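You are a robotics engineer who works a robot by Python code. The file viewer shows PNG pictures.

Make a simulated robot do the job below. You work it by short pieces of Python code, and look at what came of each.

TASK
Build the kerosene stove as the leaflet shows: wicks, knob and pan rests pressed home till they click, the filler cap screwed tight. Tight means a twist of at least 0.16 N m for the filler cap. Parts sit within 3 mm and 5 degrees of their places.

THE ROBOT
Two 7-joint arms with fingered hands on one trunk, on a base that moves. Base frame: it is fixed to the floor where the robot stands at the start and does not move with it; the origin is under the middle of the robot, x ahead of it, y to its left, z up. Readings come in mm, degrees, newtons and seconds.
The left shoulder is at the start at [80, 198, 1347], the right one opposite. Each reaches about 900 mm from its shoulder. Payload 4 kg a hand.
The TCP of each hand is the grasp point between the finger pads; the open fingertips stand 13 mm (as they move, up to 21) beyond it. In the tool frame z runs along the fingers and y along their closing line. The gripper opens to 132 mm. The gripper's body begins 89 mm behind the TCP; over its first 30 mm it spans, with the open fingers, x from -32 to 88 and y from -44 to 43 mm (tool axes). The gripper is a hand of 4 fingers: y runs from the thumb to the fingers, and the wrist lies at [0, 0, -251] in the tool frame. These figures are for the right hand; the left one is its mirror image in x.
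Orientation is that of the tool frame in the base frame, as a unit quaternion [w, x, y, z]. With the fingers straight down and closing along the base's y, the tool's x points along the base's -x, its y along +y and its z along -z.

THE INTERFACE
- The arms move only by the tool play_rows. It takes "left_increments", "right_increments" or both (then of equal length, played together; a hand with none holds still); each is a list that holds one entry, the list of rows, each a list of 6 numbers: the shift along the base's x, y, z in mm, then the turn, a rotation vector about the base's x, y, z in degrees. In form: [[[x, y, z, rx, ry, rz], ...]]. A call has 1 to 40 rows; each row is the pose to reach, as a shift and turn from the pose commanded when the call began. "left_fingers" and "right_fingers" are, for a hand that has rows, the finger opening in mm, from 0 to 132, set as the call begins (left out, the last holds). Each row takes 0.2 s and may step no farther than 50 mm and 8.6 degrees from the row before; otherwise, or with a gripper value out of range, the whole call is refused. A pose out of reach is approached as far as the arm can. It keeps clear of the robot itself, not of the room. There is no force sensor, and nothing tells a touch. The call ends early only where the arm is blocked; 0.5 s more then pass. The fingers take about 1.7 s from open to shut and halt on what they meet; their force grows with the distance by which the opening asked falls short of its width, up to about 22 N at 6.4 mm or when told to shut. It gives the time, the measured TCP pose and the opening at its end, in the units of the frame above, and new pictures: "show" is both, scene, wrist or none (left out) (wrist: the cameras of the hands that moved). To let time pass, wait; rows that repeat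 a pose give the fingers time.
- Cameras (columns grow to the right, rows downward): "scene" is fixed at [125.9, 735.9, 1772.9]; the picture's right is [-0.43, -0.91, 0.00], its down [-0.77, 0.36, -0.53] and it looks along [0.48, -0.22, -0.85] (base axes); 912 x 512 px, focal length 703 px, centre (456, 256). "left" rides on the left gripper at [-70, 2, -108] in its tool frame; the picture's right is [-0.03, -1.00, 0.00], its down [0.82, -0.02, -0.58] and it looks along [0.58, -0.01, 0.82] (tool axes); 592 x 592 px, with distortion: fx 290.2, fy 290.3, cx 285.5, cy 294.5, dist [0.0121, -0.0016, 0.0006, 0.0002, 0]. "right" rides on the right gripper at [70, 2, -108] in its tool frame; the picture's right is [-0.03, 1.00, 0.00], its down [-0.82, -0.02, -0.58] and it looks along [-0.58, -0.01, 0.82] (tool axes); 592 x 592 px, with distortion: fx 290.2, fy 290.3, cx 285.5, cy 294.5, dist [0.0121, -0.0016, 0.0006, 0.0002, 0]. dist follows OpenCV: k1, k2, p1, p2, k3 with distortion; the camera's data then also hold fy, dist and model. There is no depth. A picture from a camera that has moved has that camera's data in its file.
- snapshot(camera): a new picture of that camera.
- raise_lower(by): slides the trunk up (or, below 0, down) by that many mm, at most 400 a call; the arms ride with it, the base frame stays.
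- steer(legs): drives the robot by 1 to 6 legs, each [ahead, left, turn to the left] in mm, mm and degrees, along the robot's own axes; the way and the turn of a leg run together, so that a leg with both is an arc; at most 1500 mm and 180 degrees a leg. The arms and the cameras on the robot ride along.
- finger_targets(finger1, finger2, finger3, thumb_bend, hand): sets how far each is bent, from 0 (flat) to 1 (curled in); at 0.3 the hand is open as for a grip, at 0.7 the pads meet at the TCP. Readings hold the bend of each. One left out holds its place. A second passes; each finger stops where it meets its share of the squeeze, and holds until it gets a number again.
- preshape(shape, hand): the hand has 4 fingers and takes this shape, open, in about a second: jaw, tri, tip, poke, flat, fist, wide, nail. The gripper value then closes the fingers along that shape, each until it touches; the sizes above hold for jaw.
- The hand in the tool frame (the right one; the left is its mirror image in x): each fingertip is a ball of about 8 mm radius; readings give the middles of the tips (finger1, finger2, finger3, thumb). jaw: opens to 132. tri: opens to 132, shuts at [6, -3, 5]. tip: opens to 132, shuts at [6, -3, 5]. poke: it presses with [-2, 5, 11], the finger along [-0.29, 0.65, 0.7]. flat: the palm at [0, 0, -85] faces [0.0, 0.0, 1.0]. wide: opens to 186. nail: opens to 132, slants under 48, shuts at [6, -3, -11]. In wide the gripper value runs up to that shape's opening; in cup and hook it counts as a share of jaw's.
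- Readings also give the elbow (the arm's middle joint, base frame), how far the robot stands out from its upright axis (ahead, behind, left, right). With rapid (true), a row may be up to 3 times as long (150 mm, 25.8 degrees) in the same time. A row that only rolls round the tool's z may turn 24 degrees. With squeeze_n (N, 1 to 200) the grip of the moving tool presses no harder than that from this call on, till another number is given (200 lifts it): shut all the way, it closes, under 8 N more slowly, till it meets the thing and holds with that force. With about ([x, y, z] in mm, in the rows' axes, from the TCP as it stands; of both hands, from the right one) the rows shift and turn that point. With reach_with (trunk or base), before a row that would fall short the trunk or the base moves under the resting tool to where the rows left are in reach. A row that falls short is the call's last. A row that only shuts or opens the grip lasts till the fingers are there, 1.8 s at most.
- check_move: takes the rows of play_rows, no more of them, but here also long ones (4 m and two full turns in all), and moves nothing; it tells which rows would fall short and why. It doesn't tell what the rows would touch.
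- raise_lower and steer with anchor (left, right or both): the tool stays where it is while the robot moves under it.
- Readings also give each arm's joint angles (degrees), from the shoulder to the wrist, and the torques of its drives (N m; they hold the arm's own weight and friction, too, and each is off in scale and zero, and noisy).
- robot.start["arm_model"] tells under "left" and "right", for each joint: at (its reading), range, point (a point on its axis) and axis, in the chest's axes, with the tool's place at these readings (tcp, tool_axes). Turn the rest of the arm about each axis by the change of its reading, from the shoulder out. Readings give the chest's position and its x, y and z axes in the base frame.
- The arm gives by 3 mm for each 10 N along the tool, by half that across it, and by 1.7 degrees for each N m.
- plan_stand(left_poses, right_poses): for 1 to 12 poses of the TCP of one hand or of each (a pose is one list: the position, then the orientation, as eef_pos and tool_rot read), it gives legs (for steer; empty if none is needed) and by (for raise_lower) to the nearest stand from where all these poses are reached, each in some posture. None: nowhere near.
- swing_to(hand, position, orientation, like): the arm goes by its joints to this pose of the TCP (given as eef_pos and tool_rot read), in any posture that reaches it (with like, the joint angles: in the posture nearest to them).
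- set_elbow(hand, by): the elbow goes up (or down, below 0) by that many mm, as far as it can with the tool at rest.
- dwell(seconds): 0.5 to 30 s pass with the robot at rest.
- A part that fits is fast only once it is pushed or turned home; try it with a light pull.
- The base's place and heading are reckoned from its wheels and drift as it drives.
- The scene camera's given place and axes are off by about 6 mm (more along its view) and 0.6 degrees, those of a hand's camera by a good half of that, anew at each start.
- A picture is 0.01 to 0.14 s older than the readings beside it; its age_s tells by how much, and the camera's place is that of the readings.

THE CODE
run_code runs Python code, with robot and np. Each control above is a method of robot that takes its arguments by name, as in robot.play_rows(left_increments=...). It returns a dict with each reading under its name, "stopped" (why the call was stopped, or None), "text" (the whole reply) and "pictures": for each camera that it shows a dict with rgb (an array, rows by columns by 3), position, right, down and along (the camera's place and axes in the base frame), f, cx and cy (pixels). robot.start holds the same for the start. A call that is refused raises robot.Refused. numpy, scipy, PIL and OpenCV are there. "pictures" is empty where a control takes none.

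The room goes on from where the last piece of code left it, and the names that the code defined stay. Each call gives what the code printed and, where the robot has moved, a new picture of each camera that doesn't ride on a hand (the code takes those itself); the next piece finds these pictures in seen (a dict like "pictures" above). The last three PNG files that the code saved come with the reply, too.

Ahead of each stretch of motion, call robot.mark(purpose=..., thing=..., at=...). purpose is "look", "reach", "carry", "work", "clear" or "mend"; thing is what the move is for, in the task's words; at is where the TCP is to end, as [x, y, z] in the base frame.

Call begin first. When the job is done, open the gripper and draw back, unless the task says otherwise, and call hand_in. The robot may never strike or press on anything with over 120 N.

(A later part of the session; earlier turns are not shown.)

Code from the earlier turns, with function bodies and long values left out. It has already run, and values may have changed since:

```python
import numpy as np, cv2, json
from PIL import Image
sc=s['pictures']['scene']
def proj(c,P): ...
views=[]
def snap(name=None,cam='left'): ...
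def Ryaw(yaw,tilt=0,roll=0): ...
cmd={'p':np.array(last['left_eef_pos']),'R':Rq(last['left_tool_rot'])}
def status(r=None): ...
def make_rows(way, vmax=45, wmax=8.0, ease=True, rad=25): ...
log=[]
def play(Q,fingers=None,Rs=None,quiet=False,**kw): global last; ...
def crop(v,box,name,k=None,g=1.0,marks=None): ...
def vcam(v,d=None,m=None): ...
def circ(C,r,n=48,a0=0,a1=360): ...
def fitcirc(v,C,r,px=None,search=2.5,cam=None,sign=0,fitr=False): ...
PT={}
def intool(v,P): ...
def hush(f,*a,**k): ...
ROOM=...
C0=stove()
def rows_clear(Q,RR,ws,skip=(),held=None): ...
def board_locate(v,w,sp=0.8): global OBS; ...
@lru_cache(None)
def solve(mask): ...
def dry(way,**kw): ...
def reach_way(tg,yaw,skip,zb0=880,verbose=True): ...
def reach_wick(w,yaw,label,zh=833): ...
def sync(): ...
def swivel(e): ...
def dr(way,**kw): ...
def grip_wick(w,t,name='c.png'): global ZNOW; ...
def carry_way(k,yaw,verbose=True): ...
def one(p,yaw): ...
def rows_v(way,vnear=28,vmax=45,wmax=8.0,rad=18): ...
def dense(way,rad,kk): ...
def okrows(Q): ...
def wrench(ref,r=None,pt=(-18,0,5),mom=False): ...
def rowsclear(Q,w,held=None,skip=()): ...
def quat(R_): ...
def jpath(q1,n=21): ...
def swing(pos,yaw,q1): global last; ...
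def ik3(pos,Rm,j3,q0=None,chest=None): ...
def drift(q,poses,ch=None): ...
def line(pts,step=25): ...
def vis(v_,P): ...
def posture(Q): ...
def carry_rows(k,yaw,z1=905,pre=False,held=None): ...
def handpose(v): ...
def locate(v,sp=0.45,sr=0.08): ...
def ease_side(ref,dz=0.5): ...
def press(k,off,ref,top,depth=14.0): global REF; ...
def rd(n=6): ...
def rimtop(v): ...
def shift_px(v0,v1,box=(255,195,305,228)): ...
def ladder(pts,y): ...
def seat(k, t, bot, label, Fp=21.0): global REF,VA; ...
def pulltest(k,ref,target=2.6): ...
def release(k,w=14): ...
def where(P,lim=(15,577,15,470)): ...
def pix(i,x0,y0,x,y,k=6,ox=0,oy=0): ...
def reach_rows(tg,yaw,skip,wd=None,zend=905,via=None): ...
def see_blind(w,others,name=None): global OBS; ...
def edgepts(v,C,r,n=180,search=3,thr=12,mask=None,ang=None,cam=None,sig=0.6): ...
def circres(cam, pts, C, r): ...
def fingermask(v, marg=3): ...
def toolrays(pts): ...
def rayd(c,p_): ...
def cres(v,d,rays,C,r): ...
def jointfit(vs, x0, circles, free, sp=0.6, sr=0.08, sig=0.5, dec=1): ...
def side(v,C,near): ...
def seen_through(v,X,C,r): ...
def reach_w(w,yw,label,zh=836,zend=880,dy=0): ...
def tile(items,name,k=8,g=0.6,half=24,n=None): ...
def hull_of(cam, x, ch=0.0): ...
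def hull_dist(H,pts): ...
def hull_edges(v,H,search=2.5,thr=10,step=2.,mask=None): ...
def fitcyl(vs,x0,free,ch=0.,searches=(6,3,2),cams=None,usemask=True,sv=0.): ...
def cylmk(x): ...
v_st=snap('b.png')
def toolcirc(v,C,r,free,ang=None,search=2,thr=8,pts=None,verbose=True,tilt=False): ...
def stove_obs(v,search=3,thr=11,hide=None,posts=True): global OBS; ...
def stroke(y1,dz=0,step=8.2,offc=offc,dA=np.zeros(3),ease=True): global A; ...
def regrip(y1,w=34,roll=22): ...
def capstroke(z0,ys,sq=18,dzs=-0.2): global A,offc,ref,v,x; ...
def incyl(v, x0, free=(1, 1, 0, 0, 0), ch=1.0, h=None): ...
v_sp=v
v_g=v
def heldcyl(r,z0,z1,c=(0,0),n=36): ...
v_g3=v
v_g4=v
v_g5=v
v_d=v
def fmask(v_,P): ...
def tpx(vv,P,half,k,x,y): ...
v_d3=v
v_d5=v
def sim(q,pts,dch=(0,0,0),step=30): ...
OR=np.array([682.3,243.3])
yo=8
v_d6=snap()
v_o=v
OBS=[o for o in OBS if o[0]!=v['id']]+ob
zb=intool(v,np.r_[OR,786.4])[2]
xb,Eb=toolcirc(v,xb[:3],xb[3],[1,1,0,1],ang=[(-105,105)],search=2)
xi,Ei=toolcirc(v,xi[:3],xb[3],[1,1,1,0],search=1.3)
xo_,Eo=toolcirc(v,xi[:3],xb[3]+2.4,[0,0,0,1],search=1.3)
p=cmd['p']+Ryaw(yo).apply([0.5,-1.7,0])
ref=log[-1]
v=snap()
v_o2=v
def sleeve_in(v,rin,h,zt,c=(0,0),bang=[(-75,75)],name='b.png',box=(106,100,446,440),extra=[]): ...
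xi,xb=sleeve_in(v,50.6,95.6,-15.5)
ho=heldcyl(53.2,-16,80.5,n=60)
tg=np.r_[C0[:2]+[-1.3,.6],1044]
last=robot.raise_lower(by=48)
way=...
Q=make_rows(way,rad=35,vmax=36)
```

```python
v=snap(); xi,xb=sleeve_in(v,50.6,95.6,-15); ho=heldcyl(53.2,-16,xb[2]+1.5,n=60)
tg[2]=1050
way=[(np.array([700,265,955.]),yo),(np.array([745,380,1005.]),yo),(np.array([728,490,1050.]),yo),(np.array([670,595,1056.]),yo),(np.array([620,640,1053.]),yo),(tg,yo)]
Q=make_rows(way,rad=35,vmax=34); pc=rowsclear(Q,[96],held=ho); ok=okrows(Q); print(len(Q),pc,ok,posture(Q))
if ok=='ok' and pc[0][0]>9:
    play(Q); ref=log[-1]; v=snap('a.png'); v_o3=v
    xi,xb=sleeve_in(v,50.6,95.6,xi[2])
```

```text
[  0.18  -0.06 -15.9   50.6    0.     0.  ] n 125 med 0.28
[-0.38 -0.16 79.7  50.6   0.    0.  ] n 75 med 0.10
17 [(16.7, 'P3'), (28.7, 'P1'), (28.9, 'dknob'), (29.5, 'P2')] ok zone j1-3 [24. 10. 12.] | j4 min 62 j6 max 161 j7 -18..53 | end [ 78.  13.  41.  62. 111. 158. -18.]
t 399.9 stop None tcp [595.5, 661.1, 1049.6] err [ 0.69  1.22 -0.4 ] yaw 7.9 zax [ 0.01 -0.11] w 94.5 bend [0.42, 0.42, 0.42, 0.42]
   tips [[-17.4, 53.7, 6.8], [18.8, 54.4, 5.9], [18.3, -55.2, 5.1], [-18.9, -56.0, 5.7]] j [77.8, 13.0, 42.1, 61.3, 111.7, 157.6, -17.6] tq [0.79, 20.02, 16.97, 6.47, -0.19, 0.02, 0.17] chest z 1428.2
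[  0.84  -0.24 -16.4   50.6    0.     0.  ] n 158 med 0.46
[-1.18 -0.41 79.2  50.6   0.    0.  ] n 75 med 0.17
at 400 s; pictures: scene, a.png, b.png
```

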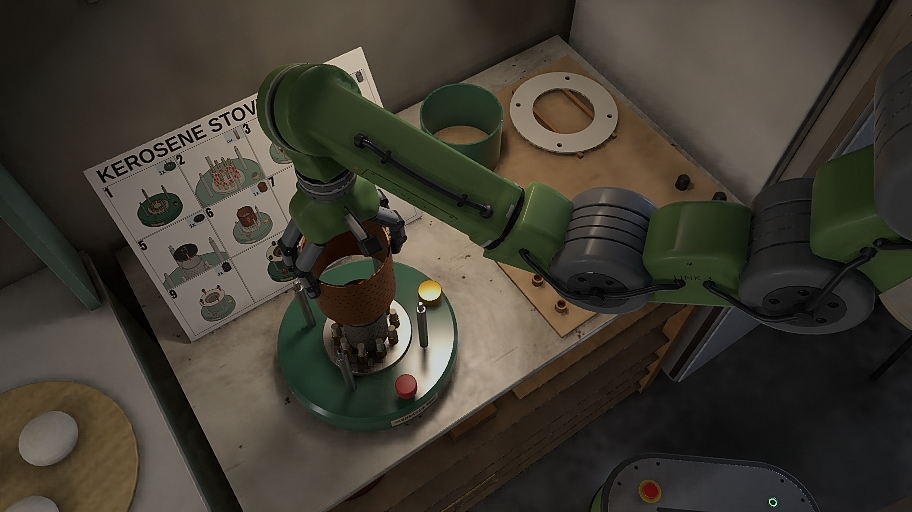

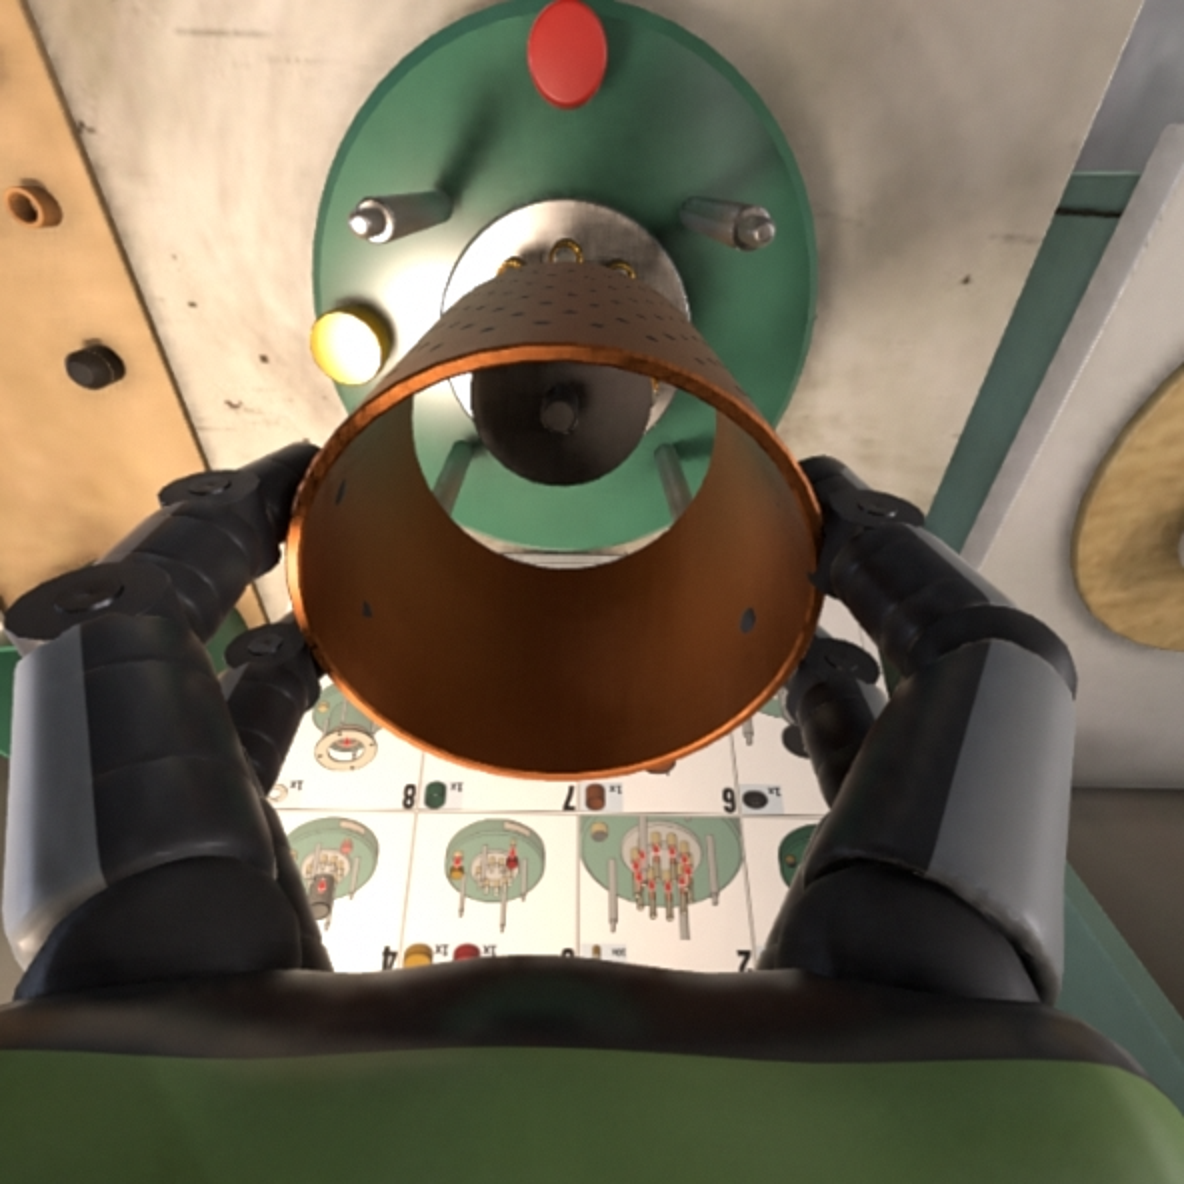

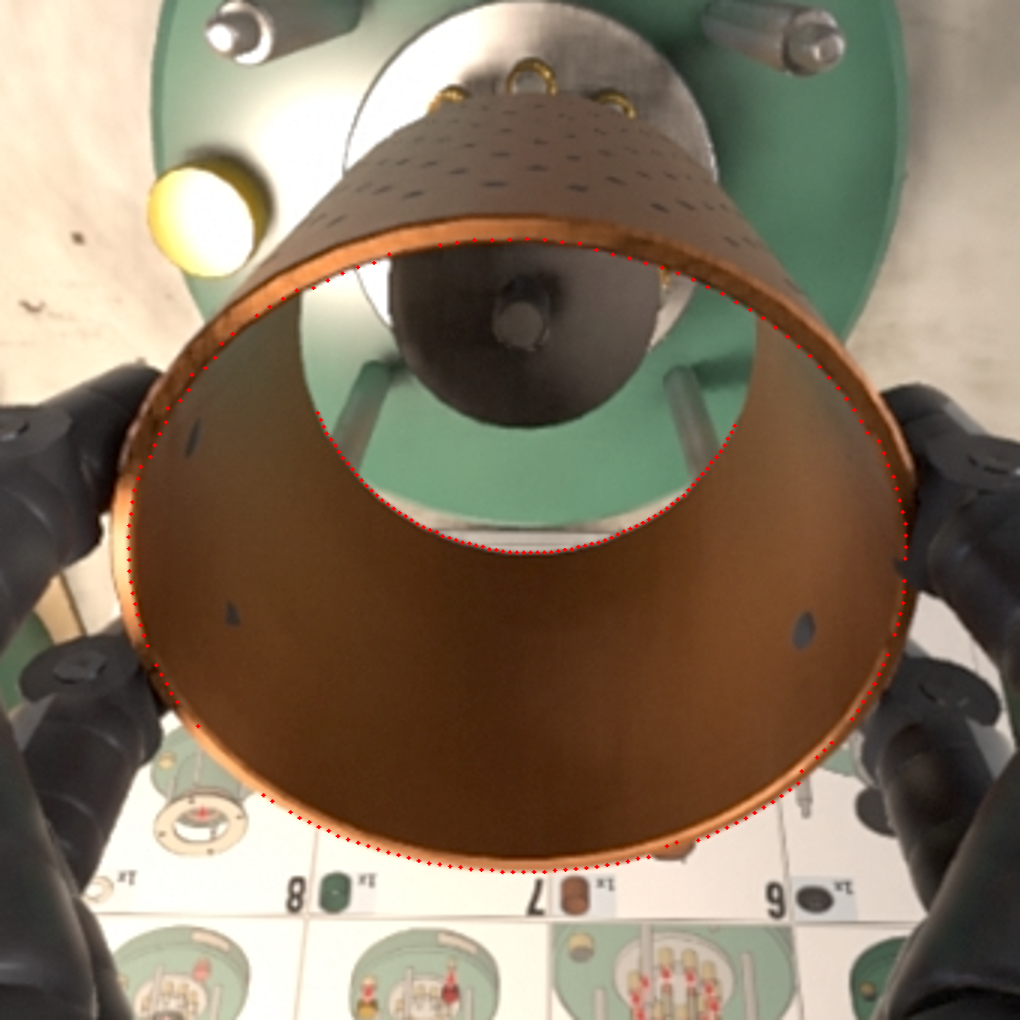

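```python
for vv in (v_g3,v_g4,v_d3,v_d5,v_d6,v_g5):
    stove_obs(vv,thr=8); hush(locate,vv); print(vv['id'],vv['d'].round(2),[o[1] for o in OBS if o[0]==vv['id']])
vsP=[v_st,v_g3,v_g4,v_d3,v_d6]
tile([(vv,PT[k],[circ(PT[k],2.8,16),circ(PT[k]-[0,0,15.8],6,24),circ(PT[k]-[0,0,1.5],4,16)]) for vv in [v_g3,v_d3,v_o3] for k in ('P2','P1')],'a.png',k=7,g=.7,half=36)
```

```text
185 [-0.62 -0.85  0.4  -0.02  0.01  0.03] ['T1', 'T4', 'T5', 'T6', 'T7']
186 [-1.2  -0.64 -0.12 -0.01  0.01  0.  ] ['T5', 'T6']
191 [-0.38 -1.38 -0.33 -0.04  0.02 -0.01] ['T3', 'T5', 'T6']
193 [-0.78 -0.14 -0.23 -0.    0.02 -0.  ] ['T5', 'T6']
194 [-0.86 -0.02 -0.18  0.    0.03 -0.01] ['T5', 'T6']
187 [-1.09 -0.73 -0.12 -0.01  0.01  0.01] ['T5', 'T6']
at 400 s; pictures: a.png
```

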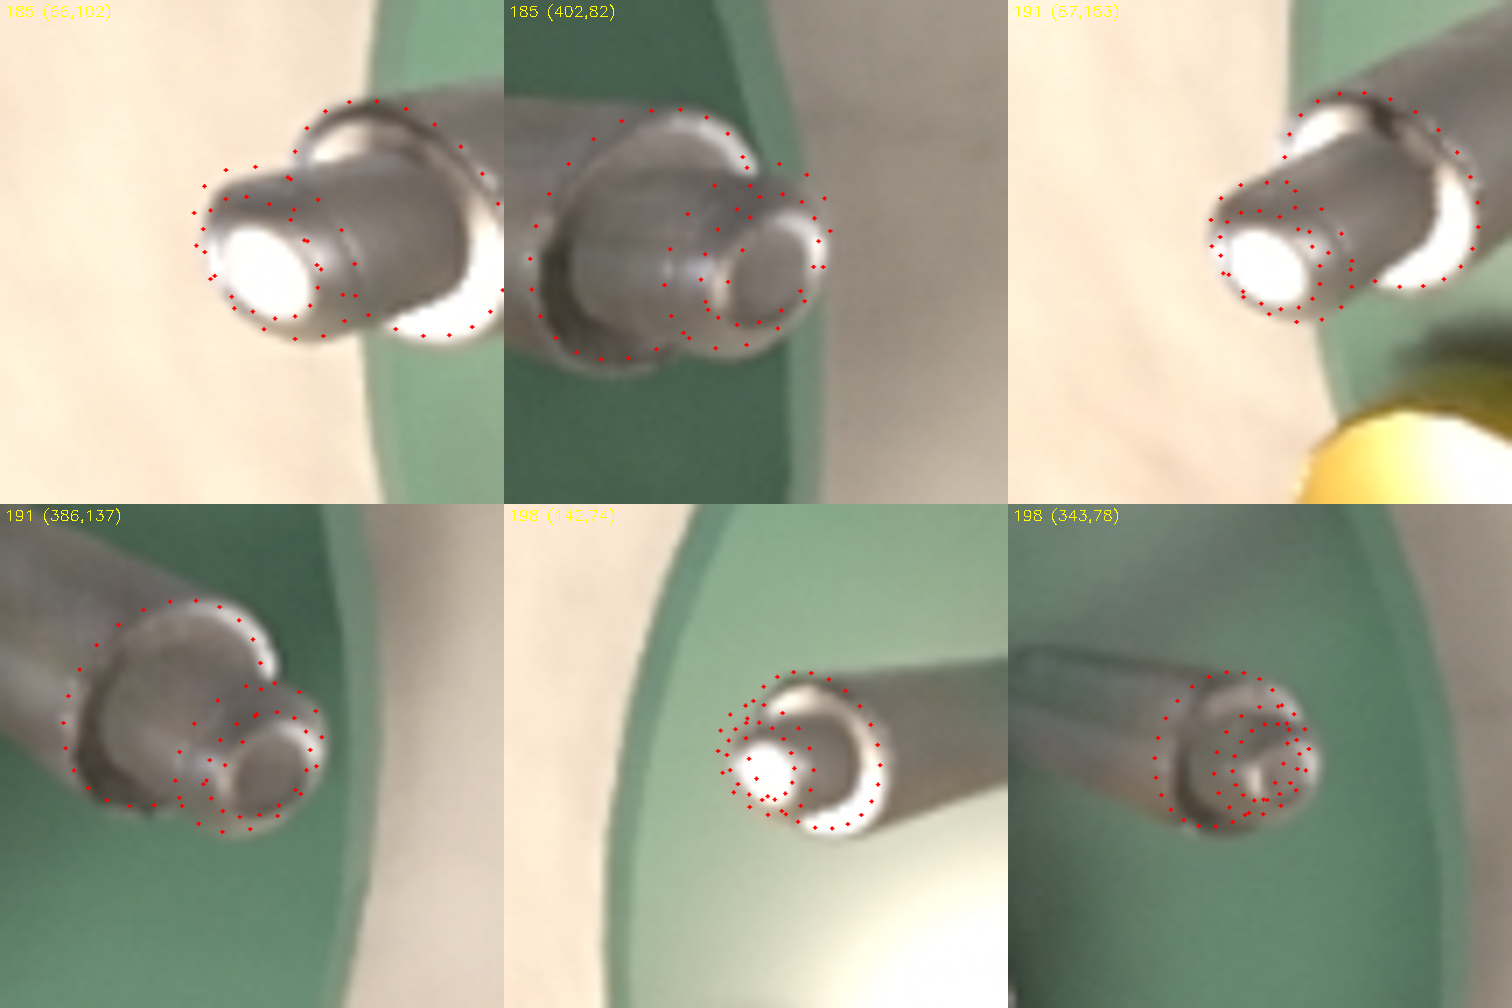

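```python
def maskfn(m): return lambda p_,X: m[int(np.clip(p_[1],0,591)),int(np.clip(p_[0],0,591))]==0
def angfn(C,ang,m=None):
    def f(p_,X):
        a=np.degrees(np.arctan2(X[1]-C[1],X[0]-C[0]))%360
        return any((a-a0)%360<=(a1-a0)%360 for a0,a1 in ang) and (m is None or m[int(np.clip(p_[1],0,591)),int(np.clip(p_[0],0,591))]==0)
    return f
# plate top edge from well located views
cs=[]
for vv,ang in ((v_st,[(0,359.9)]),(v_g3,[(110,260)]),(v_d3,[(110,260)]),(v_g4,[(110,260)]),(v_sp,[(240,300)])):
    E=edgepts(vv,np.r_[C0[:2],837],63.5,search=3,mask=angfn(C0,ang,fingermask(vv,3))); cs.append((vv,E,lambda x:(x[:3],x[3])))
dsave={c_[0]['id']:c_[0]['d'].copy() for c_ in cs}
xp=jointfit([c_[0] for c_ in cs],[C0[0],C0[1],837,63.5],cs,[1,1,1,1])
for c_ in cs: print(c_[0]['id'],(c_[0]['d']-dsave[c_[0]['id']]).round(2),len(c_[1]))
ims=[]
for vv,E,_ in cs[:4]:
    c=proj(vcam(vv),xp[:3])[0].astype(int); crop(vv,(c[0]-115,c[1]-115,c[0]+115,c[1]+55),'/tmp/t.bmp',4,.8,[E]); ims.append(np.array(Image.open('/tmp/t.bmp')))
Image.fromarray(np.vstack([np.hstack(ims[:2]),np.hstack(ims[2:])])).save('a.png')
```

```text
x [596.82 659.96 835.35  64.94] +- [0.29 0.14 0.63 0.24] med px [0.26, 0.34, 0.31, 0.45, 0.09]
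150 [ 0.01 -0.05  0.63  0.03 -0.06 -0.01] 134
185 [-0.02 -0.18 -0.41  0.01 -0.   -0.01] 75
191 [ 0.25 -0.12 -1.28  0.03 -0.01 -0.  ] 72
186 [-0.15 -0.05 -0.25  0.    0.02  0.01] 74
174 [ 0.12  0.03 -0.05 -0.   -0.02 -0.01] 30
at 400 s; pictures: a.png
```

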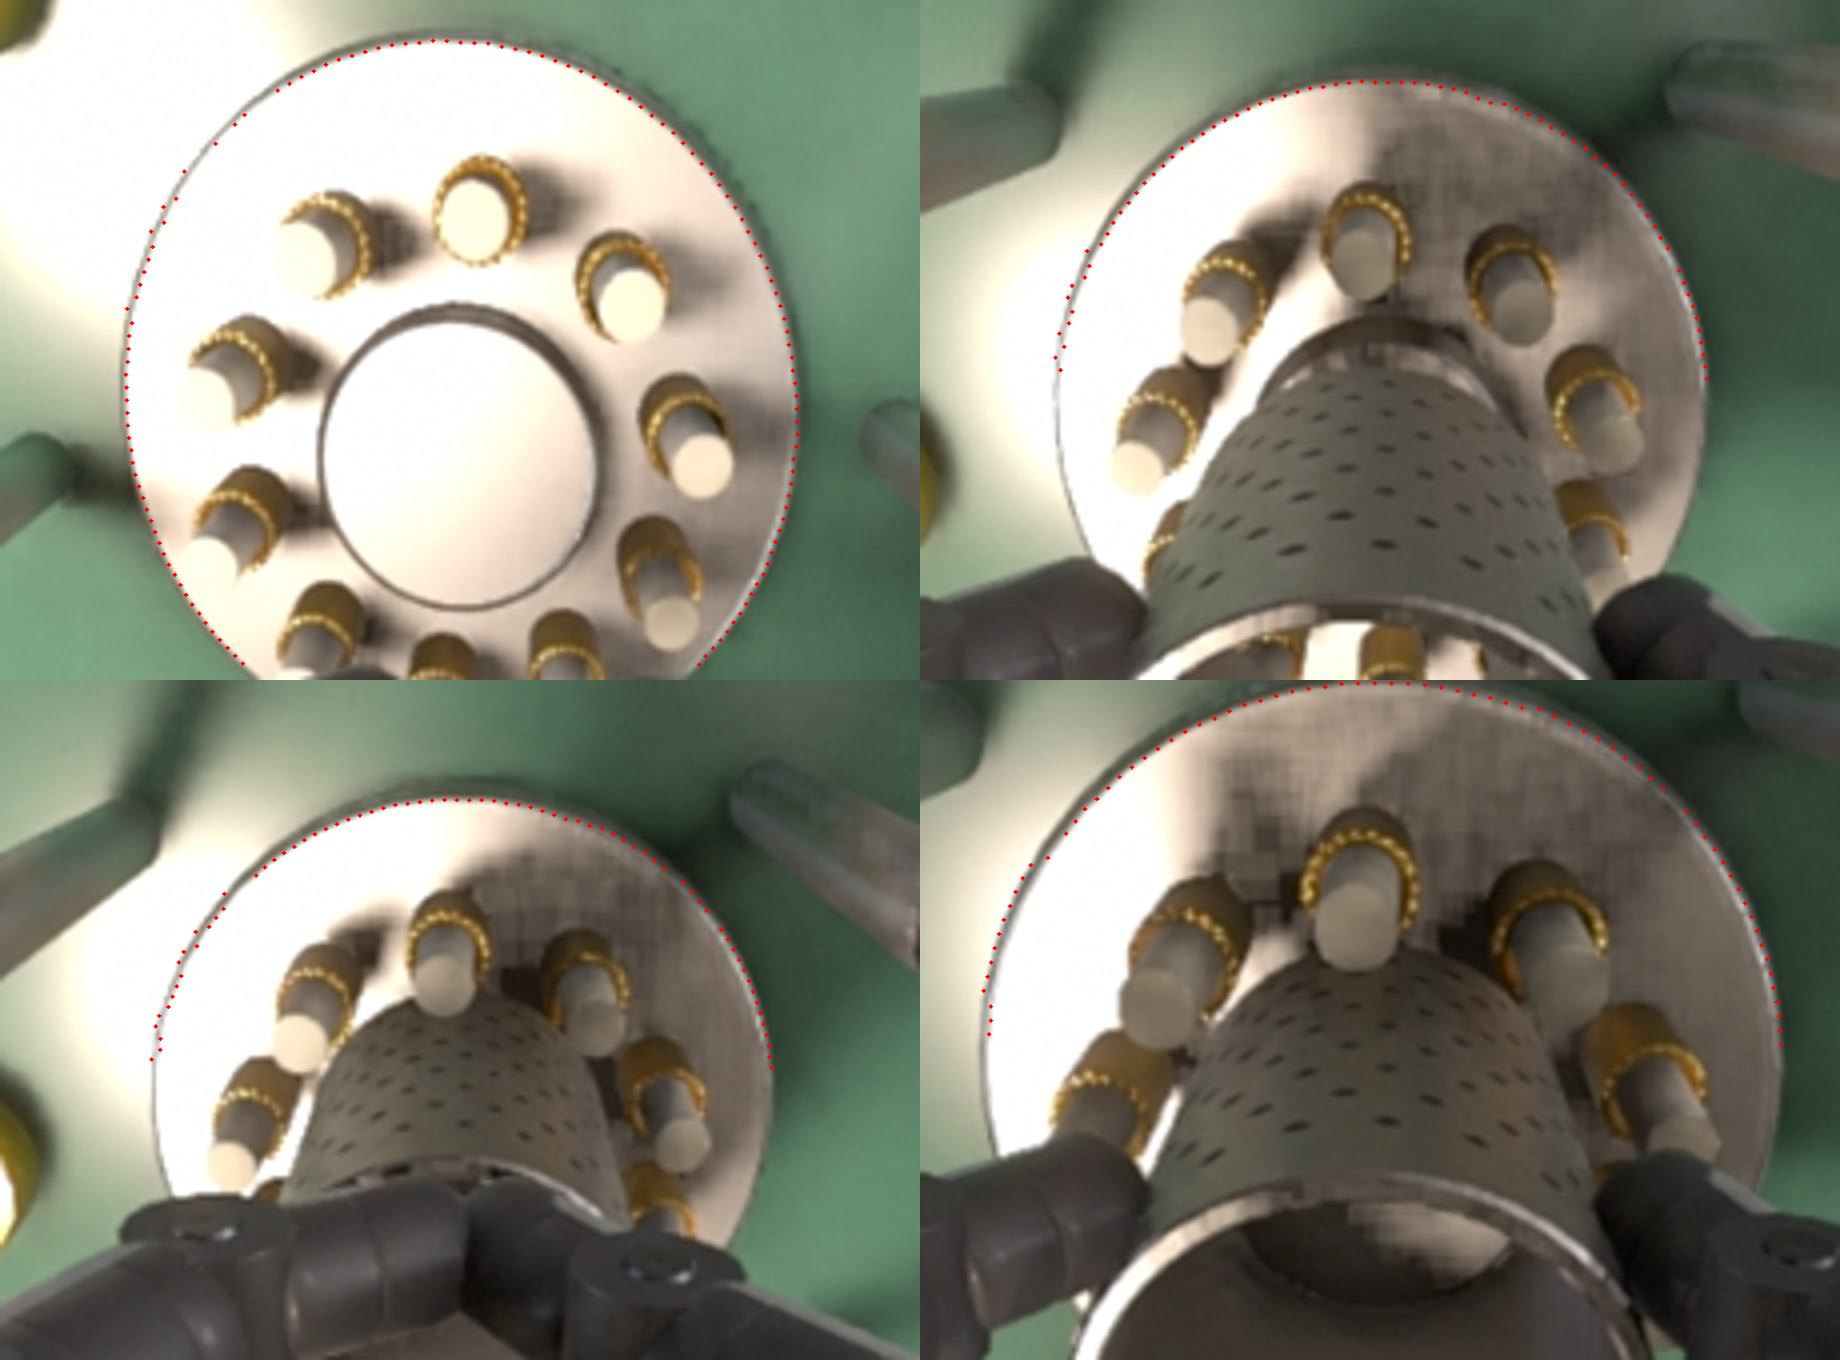

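```python
def pin_obs(v,keys=('P0','P1','P2','P3'),search=4,r=2.35,thr=7,add=True,hide=None):
    global OBS
    fm=fingermask(v,2); mk=[]; cam=vcam(v); out={}
    if hide is not None: fm=fm|hide
    for k in keys:
        if (PT[k]-np.array(cam['position']))@np.array(cam['along'])<25: continue
        q=proj(cam,circ(PT[k],3,12))
        if q.min()<3 or q.max()>588 or fm[q[:,1].astype(int),q[:,0].astype(int)].mean()>.2: continue
        c,rr,P,scv=fitcirc(v,PT[k],r,search=search)
        if scv>thr: out[k]=c; mk.append(P)
    if add: OBS=[o for o in OBS if not(o[0]==v['id'] and o[1] in keys)]+[(v['id'],k,c,.6) for k,c in out.items()]
    return out,mk
vl=[v_g3,v_d3,v_d6,v_d5,v_g4,v_o3]; ims=[]; PO={}
for vv in vl:
    out,mk=pin_obs(vv,('P1','P2'),add=False); PO[vv['id']]=out
    print(vv['id'],{k:(c-proj(vcam(vv),PT[k])[0]).round(1) for k,c in out.items()})
    for k in ('P2','P1'):
        c=proj(vcam(vv),PT[k])[0].astype(int); crop(vv,(c[0]-25,c[1]-25,c[0]+25,c[1]+25),'/tmp/t.bmp',6,.7,[m[::3] for m in mk]); ims.append(np.array(Image.open('/tmp/t.bmp')))
Image.fromarray(np.vstack([np.hstack(ims[i:i+6]) for i in (0,6)])).save('a.png')
```

```text
185 {'P1': array([1.4, 1.1]), 'P2': array([0.2, 2.7])}
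191 {'P1': array([1.1, 0.4]), 'P2': array([0.7, 0.3])}
194 {'P1': array([2.6, 0.9]), 'P2': array([0.9, 1.6])}
193 {'P1': array([2.1, 0.8]), 'P2': array([0.3, 1. ])}
186 {'P1': array([-0. ,  1.6])}
198 {'P1': array([3.6, 1.4]), 'P2': array([1.1, 1.9])}
at 400 s; pictures: a.png
```

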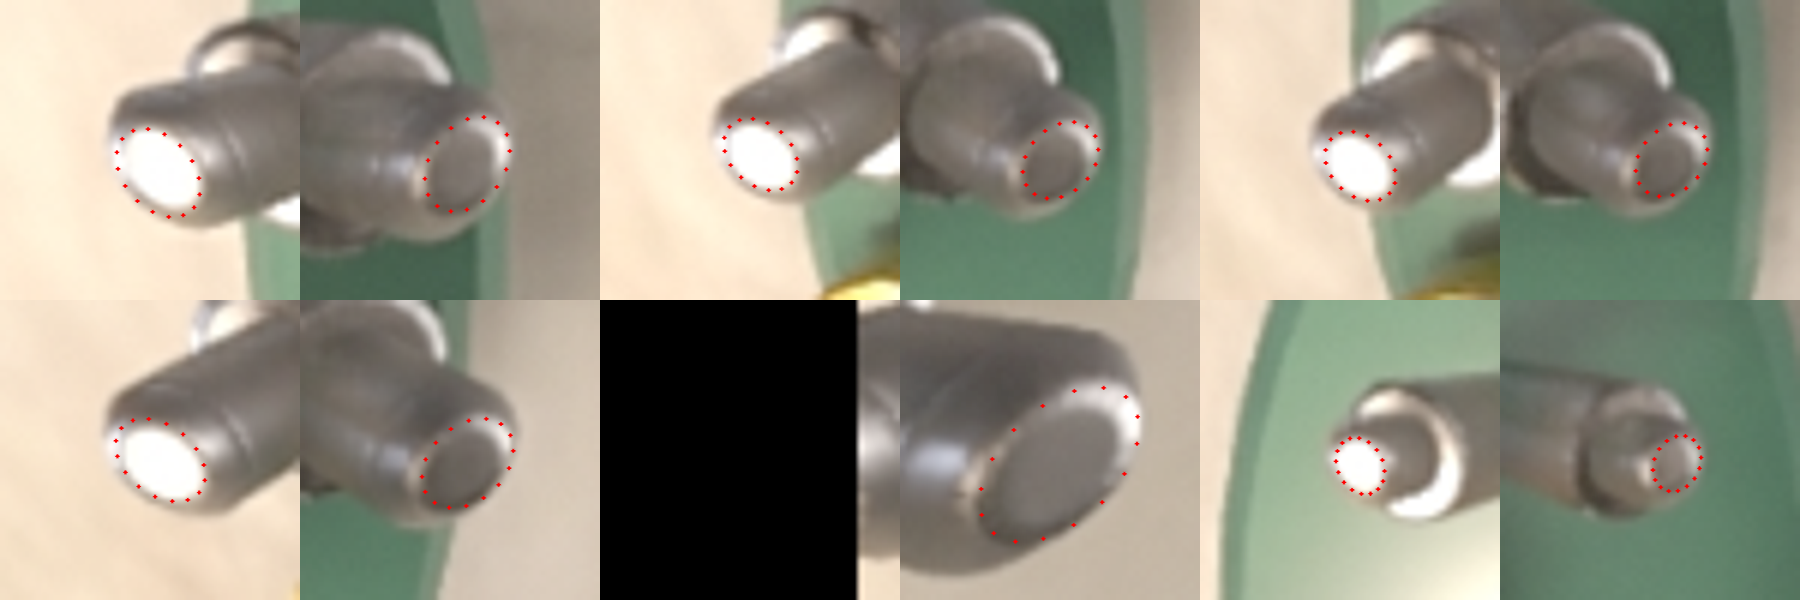

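```python
v=v_o3; pin_obs(v,('P1','P2')); locate(v,sp=1.0); ct=intool(v,np.r_[C0[:2],858]); print('centre',ct)
xd_,E=toolcirc(v,intool(v,np.r_[C0[:2],927.3]),35.7,[1,1,0,0],ang=[(-80,80)],search=2.5)
p=cmd['p']+Ryaw(yo).apply([ct[0]+.9,ct[1]+.3,0]); po=p.copy()
Q=make_rows([(np.r_[p[:2],1035],yo),(np.r_[p[:2],966],yo)],vmax=24,rad=5); play(Q,quiet=True); print(last['left_eef_pos'],wrench(ref,pt=(0,0,80))); ref=log[-1]
v=snap('a.png'); v_o4=v; out,mk=pin_obs(v,('P1','P2')); locate(v,sp=1.0); ct=intool(v,np.r_[C0[:2],858]); print('centre',ct)
xd_,E=toolcirc(v,intool(v,np.r_[C0[:2],927.3]),35.7,[1,1,0,0],search=2.5)
xo_,E2=toolcirc(v,[-.7,-.4,80],53.2,[1,1,0,0],ang=[(145,215)],search=2.5)
xi,xb=sleeve_in(v,50.6,95.6,-15.5,extra=[E,E2]+mk,box=(76,60,486,420))
```

```text
locate [-0.41 -1.41 -1.99 -0.01 -0.01 -0.01] [('P1', [-0.7, 0.1]), ('P2', [0.4, -0.4])] pose-cmd [ 1.59  0.16 -1.82]
centre [ -0.47   0.51 190.18]
[ -0.98   1.56 120.88  35.7    0.     0.  ] n 80 med 0.13
[595.7, 657.9, 964.9] [ 0.27 -0.12 -0.07]
locate [-0.86 -0.25 -0.77  0.   -0.   -0.03] [('P1', [-0.1, 0.2]), ('P2', [0.1, -0.4])] pose-cmd [ 1.18 -1.23 -2.11]
centre [ -0.24  -1.41 105.89]
[-0.68 -0.62 36.59 35.7   0.    0.  ] n 172 med 0.29
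[-0.49 -0.6  80.   53.2   0.    0.  ] n 29 med 0.20
[  0.87   0.2  -14.34  50.6    0.     0.  ] n 170 med 0.70
[ 2.13 -0.28 81.26 50.6   0.    0.  ] n 11 med 0.62
at 401 s; pictures: scene, a.png, b.png
```

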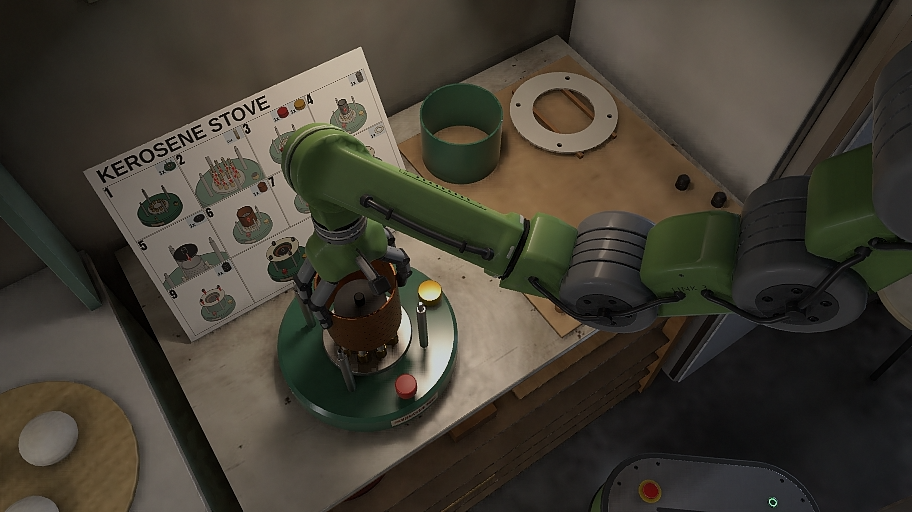

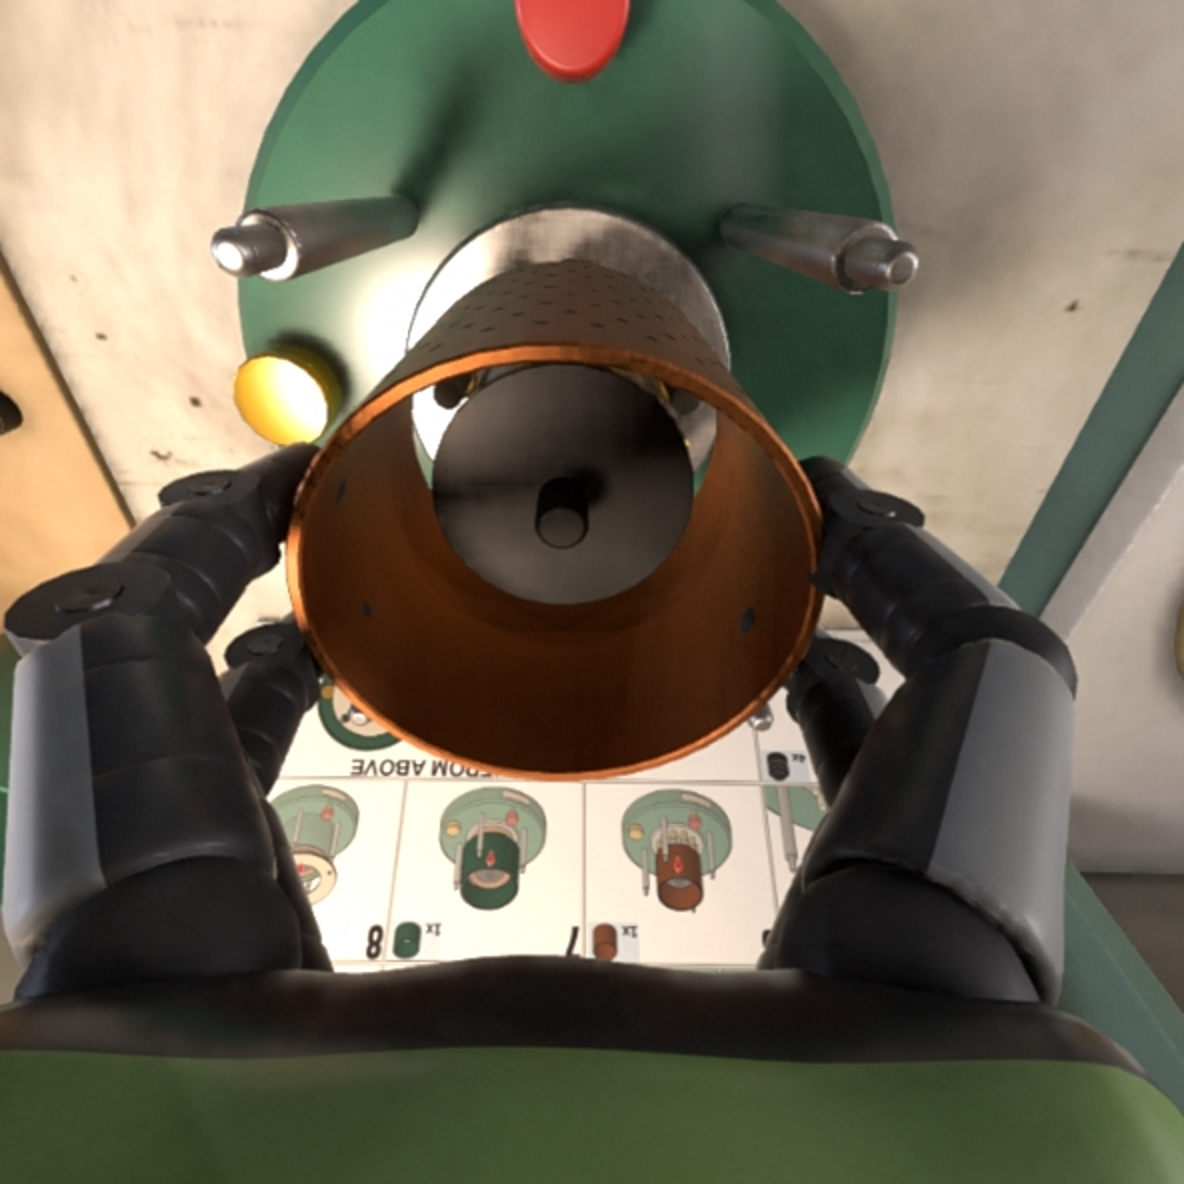

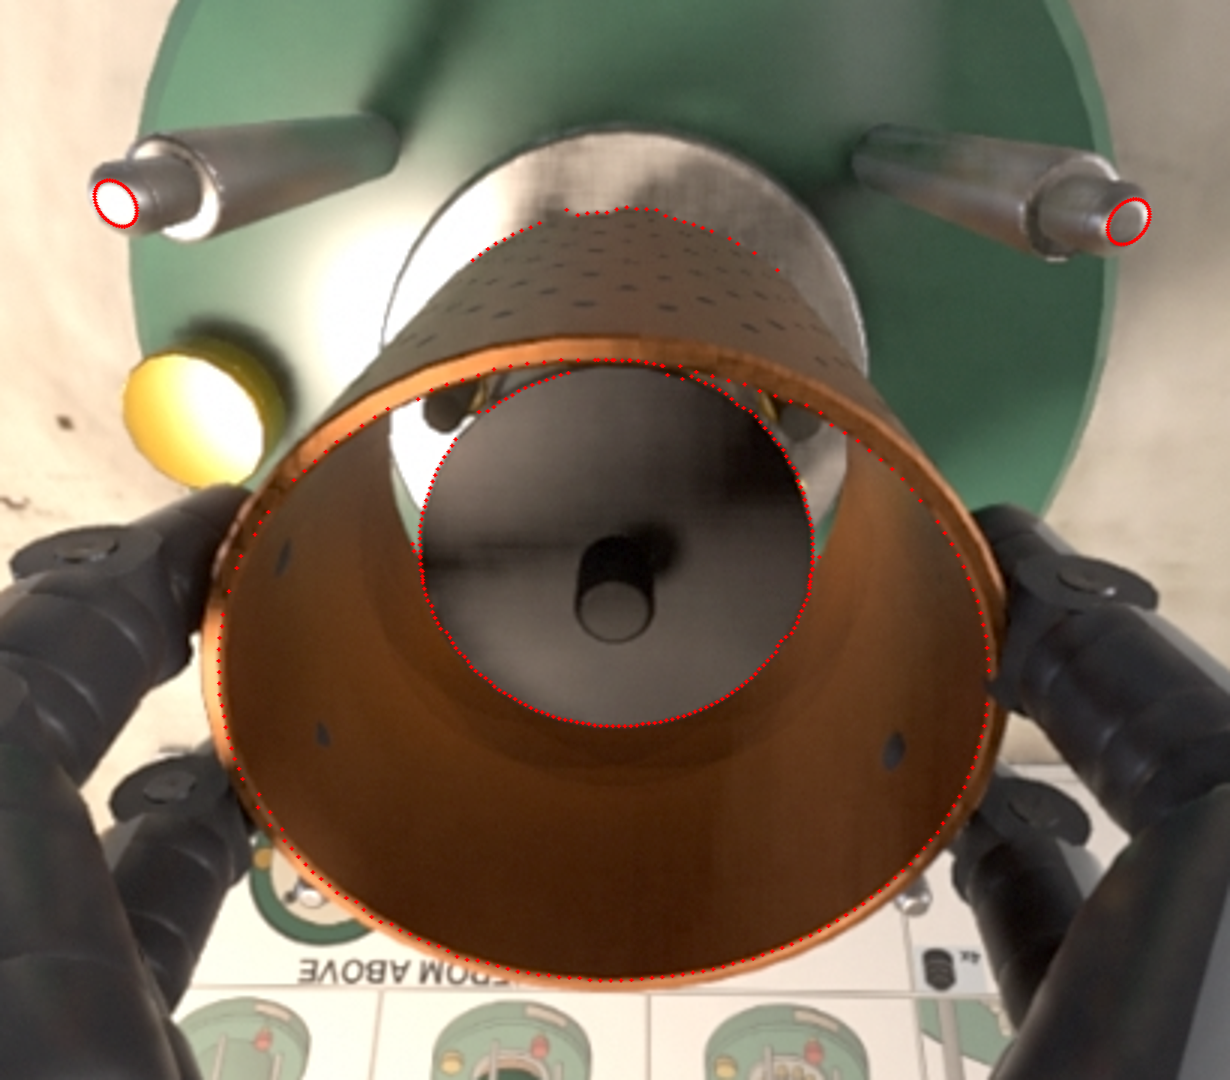

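```python
p=cmd['p']+Ryaw(yo).apply([0.1,-0.6,0])
play(ladder([p+[0,0,-6],p+[0,0,-16],p+[0,0,-23]],yo),quiet=True); print(last['left_eef_pos'],wrench(ref,pt=(0,0,80))); ref=log[-1]
for dz in [-28.5,-36,-43,-46.5,-48.5,-50.5]:
    play(ladder([p+[0,0,dz]],yo),quiet=True); W=wrench(ref,pt=(0,0,80))
    print(dz,last['left_eef_pos'],W)
    if W[2]>2.5 or np.hypot(W[0],W[1])>2.8: break
v=snap('a.png'); v_o5=v
xd_,E=toolcirc(v,intool(v,np.r_[C0[:2],927.3]),35.7,[1,1,1,0],search=3)
xo_,E2=toolcirc(v,[-.7,-.4,80],53.2,[1,1,0,0],ang=[(145,215)],search=2.5)
```

```text
[594.3, 660.3, 941.2] [ 0.52 -0.12  1.33]
-28.5 [595.1, 661.0, 937.6] [-0.3   0.16 -0.9 ]
-36 [594.3, 661.5, 929.0] [-1.03  0.47 -1.75]
-43 [595.4, 659.4, 921.8] [-1.36  0.52 -2.44]
-46.5 [596.3, 660.5, 917.7] [-1.14  0.57 -1.84]
-48.5 [595.7, 658.9, 917.9] [0.16 0.09 2.08]
-50.5 [595.4, 660.5, 916.0] [-0.31  0.33  4.28]
[ -1.3    0.79 -12.31  35.7    0.     0.  ] n 175 med 0.52
[-0.17 -0.3  80.   53.2   0.    0.  ] n 34 med 0.25
at 407 s; pictures: scene, a.png
```

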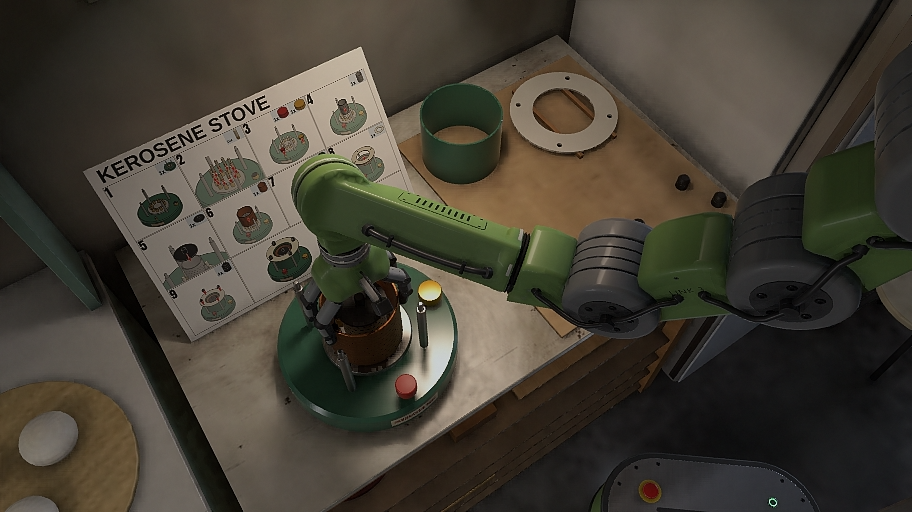

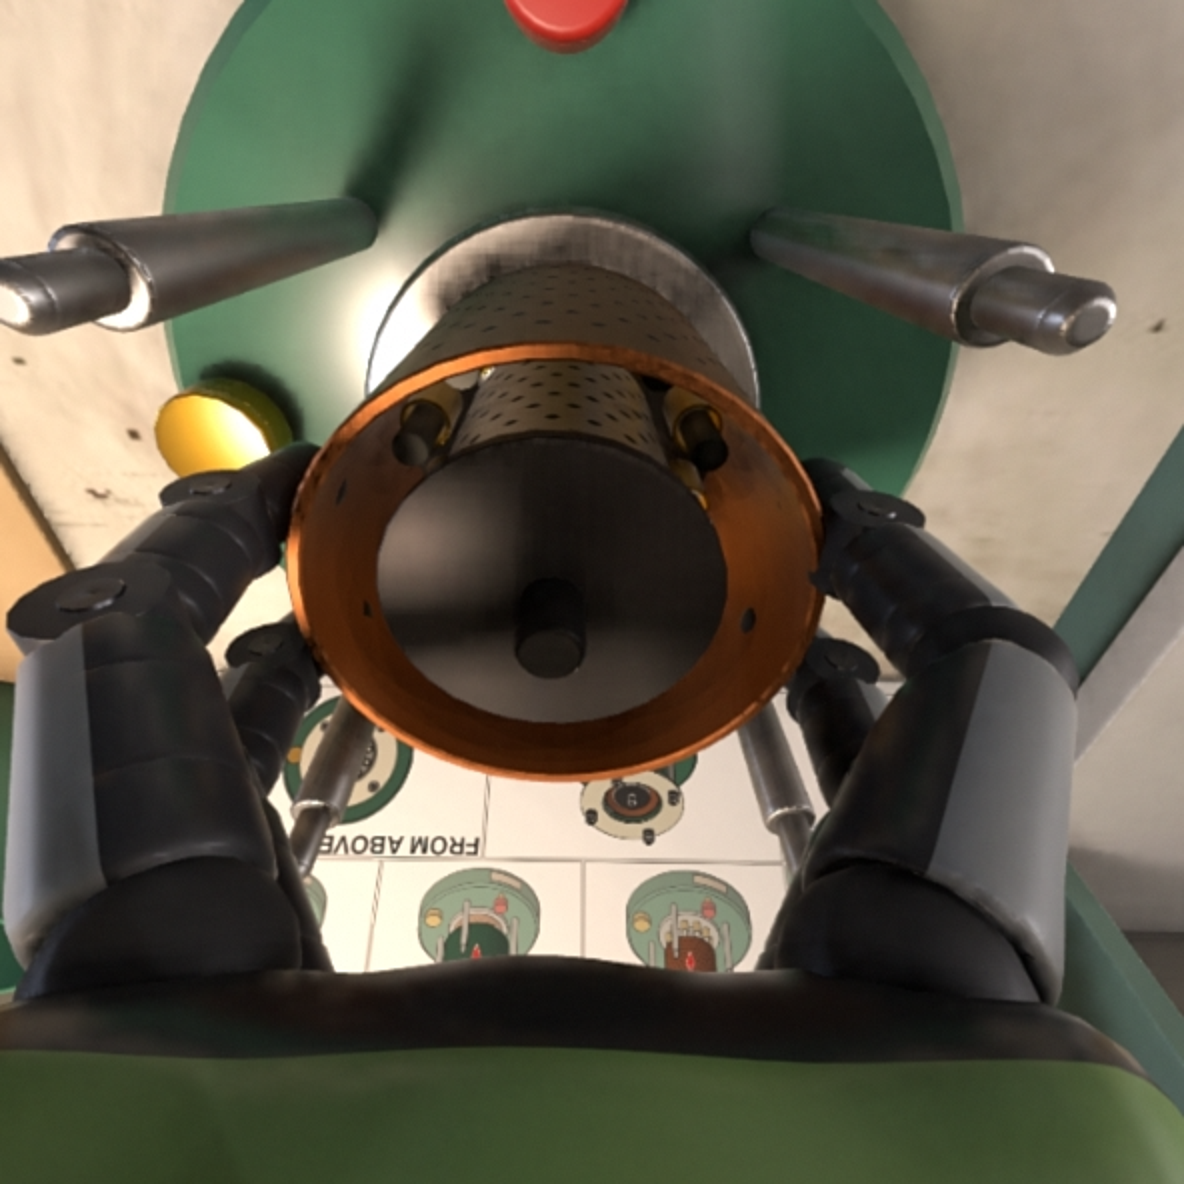

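```python
vs=[v_o,v_g,v_d,v_o2,v_d3,views[80]]
xg=fitcyl(vs,[882,372,67,786.4,889],[1,1,1,0,1],searches=(8,4,2))
tile([(vv,np.r_[xg[:2],835],cylmk(xg)) for vv in vs[:5]+[sc]],'a.png',k=3,g=.7,half=100)
```

```text
[877.28 372.1   69.51 786.4  888.47] n [89, 37, 99, 51, 41, 136] med [0.25, 0.48, 0.15, 1.07, 0.99, 0.16]
at 407 s; pictures: a.png
```

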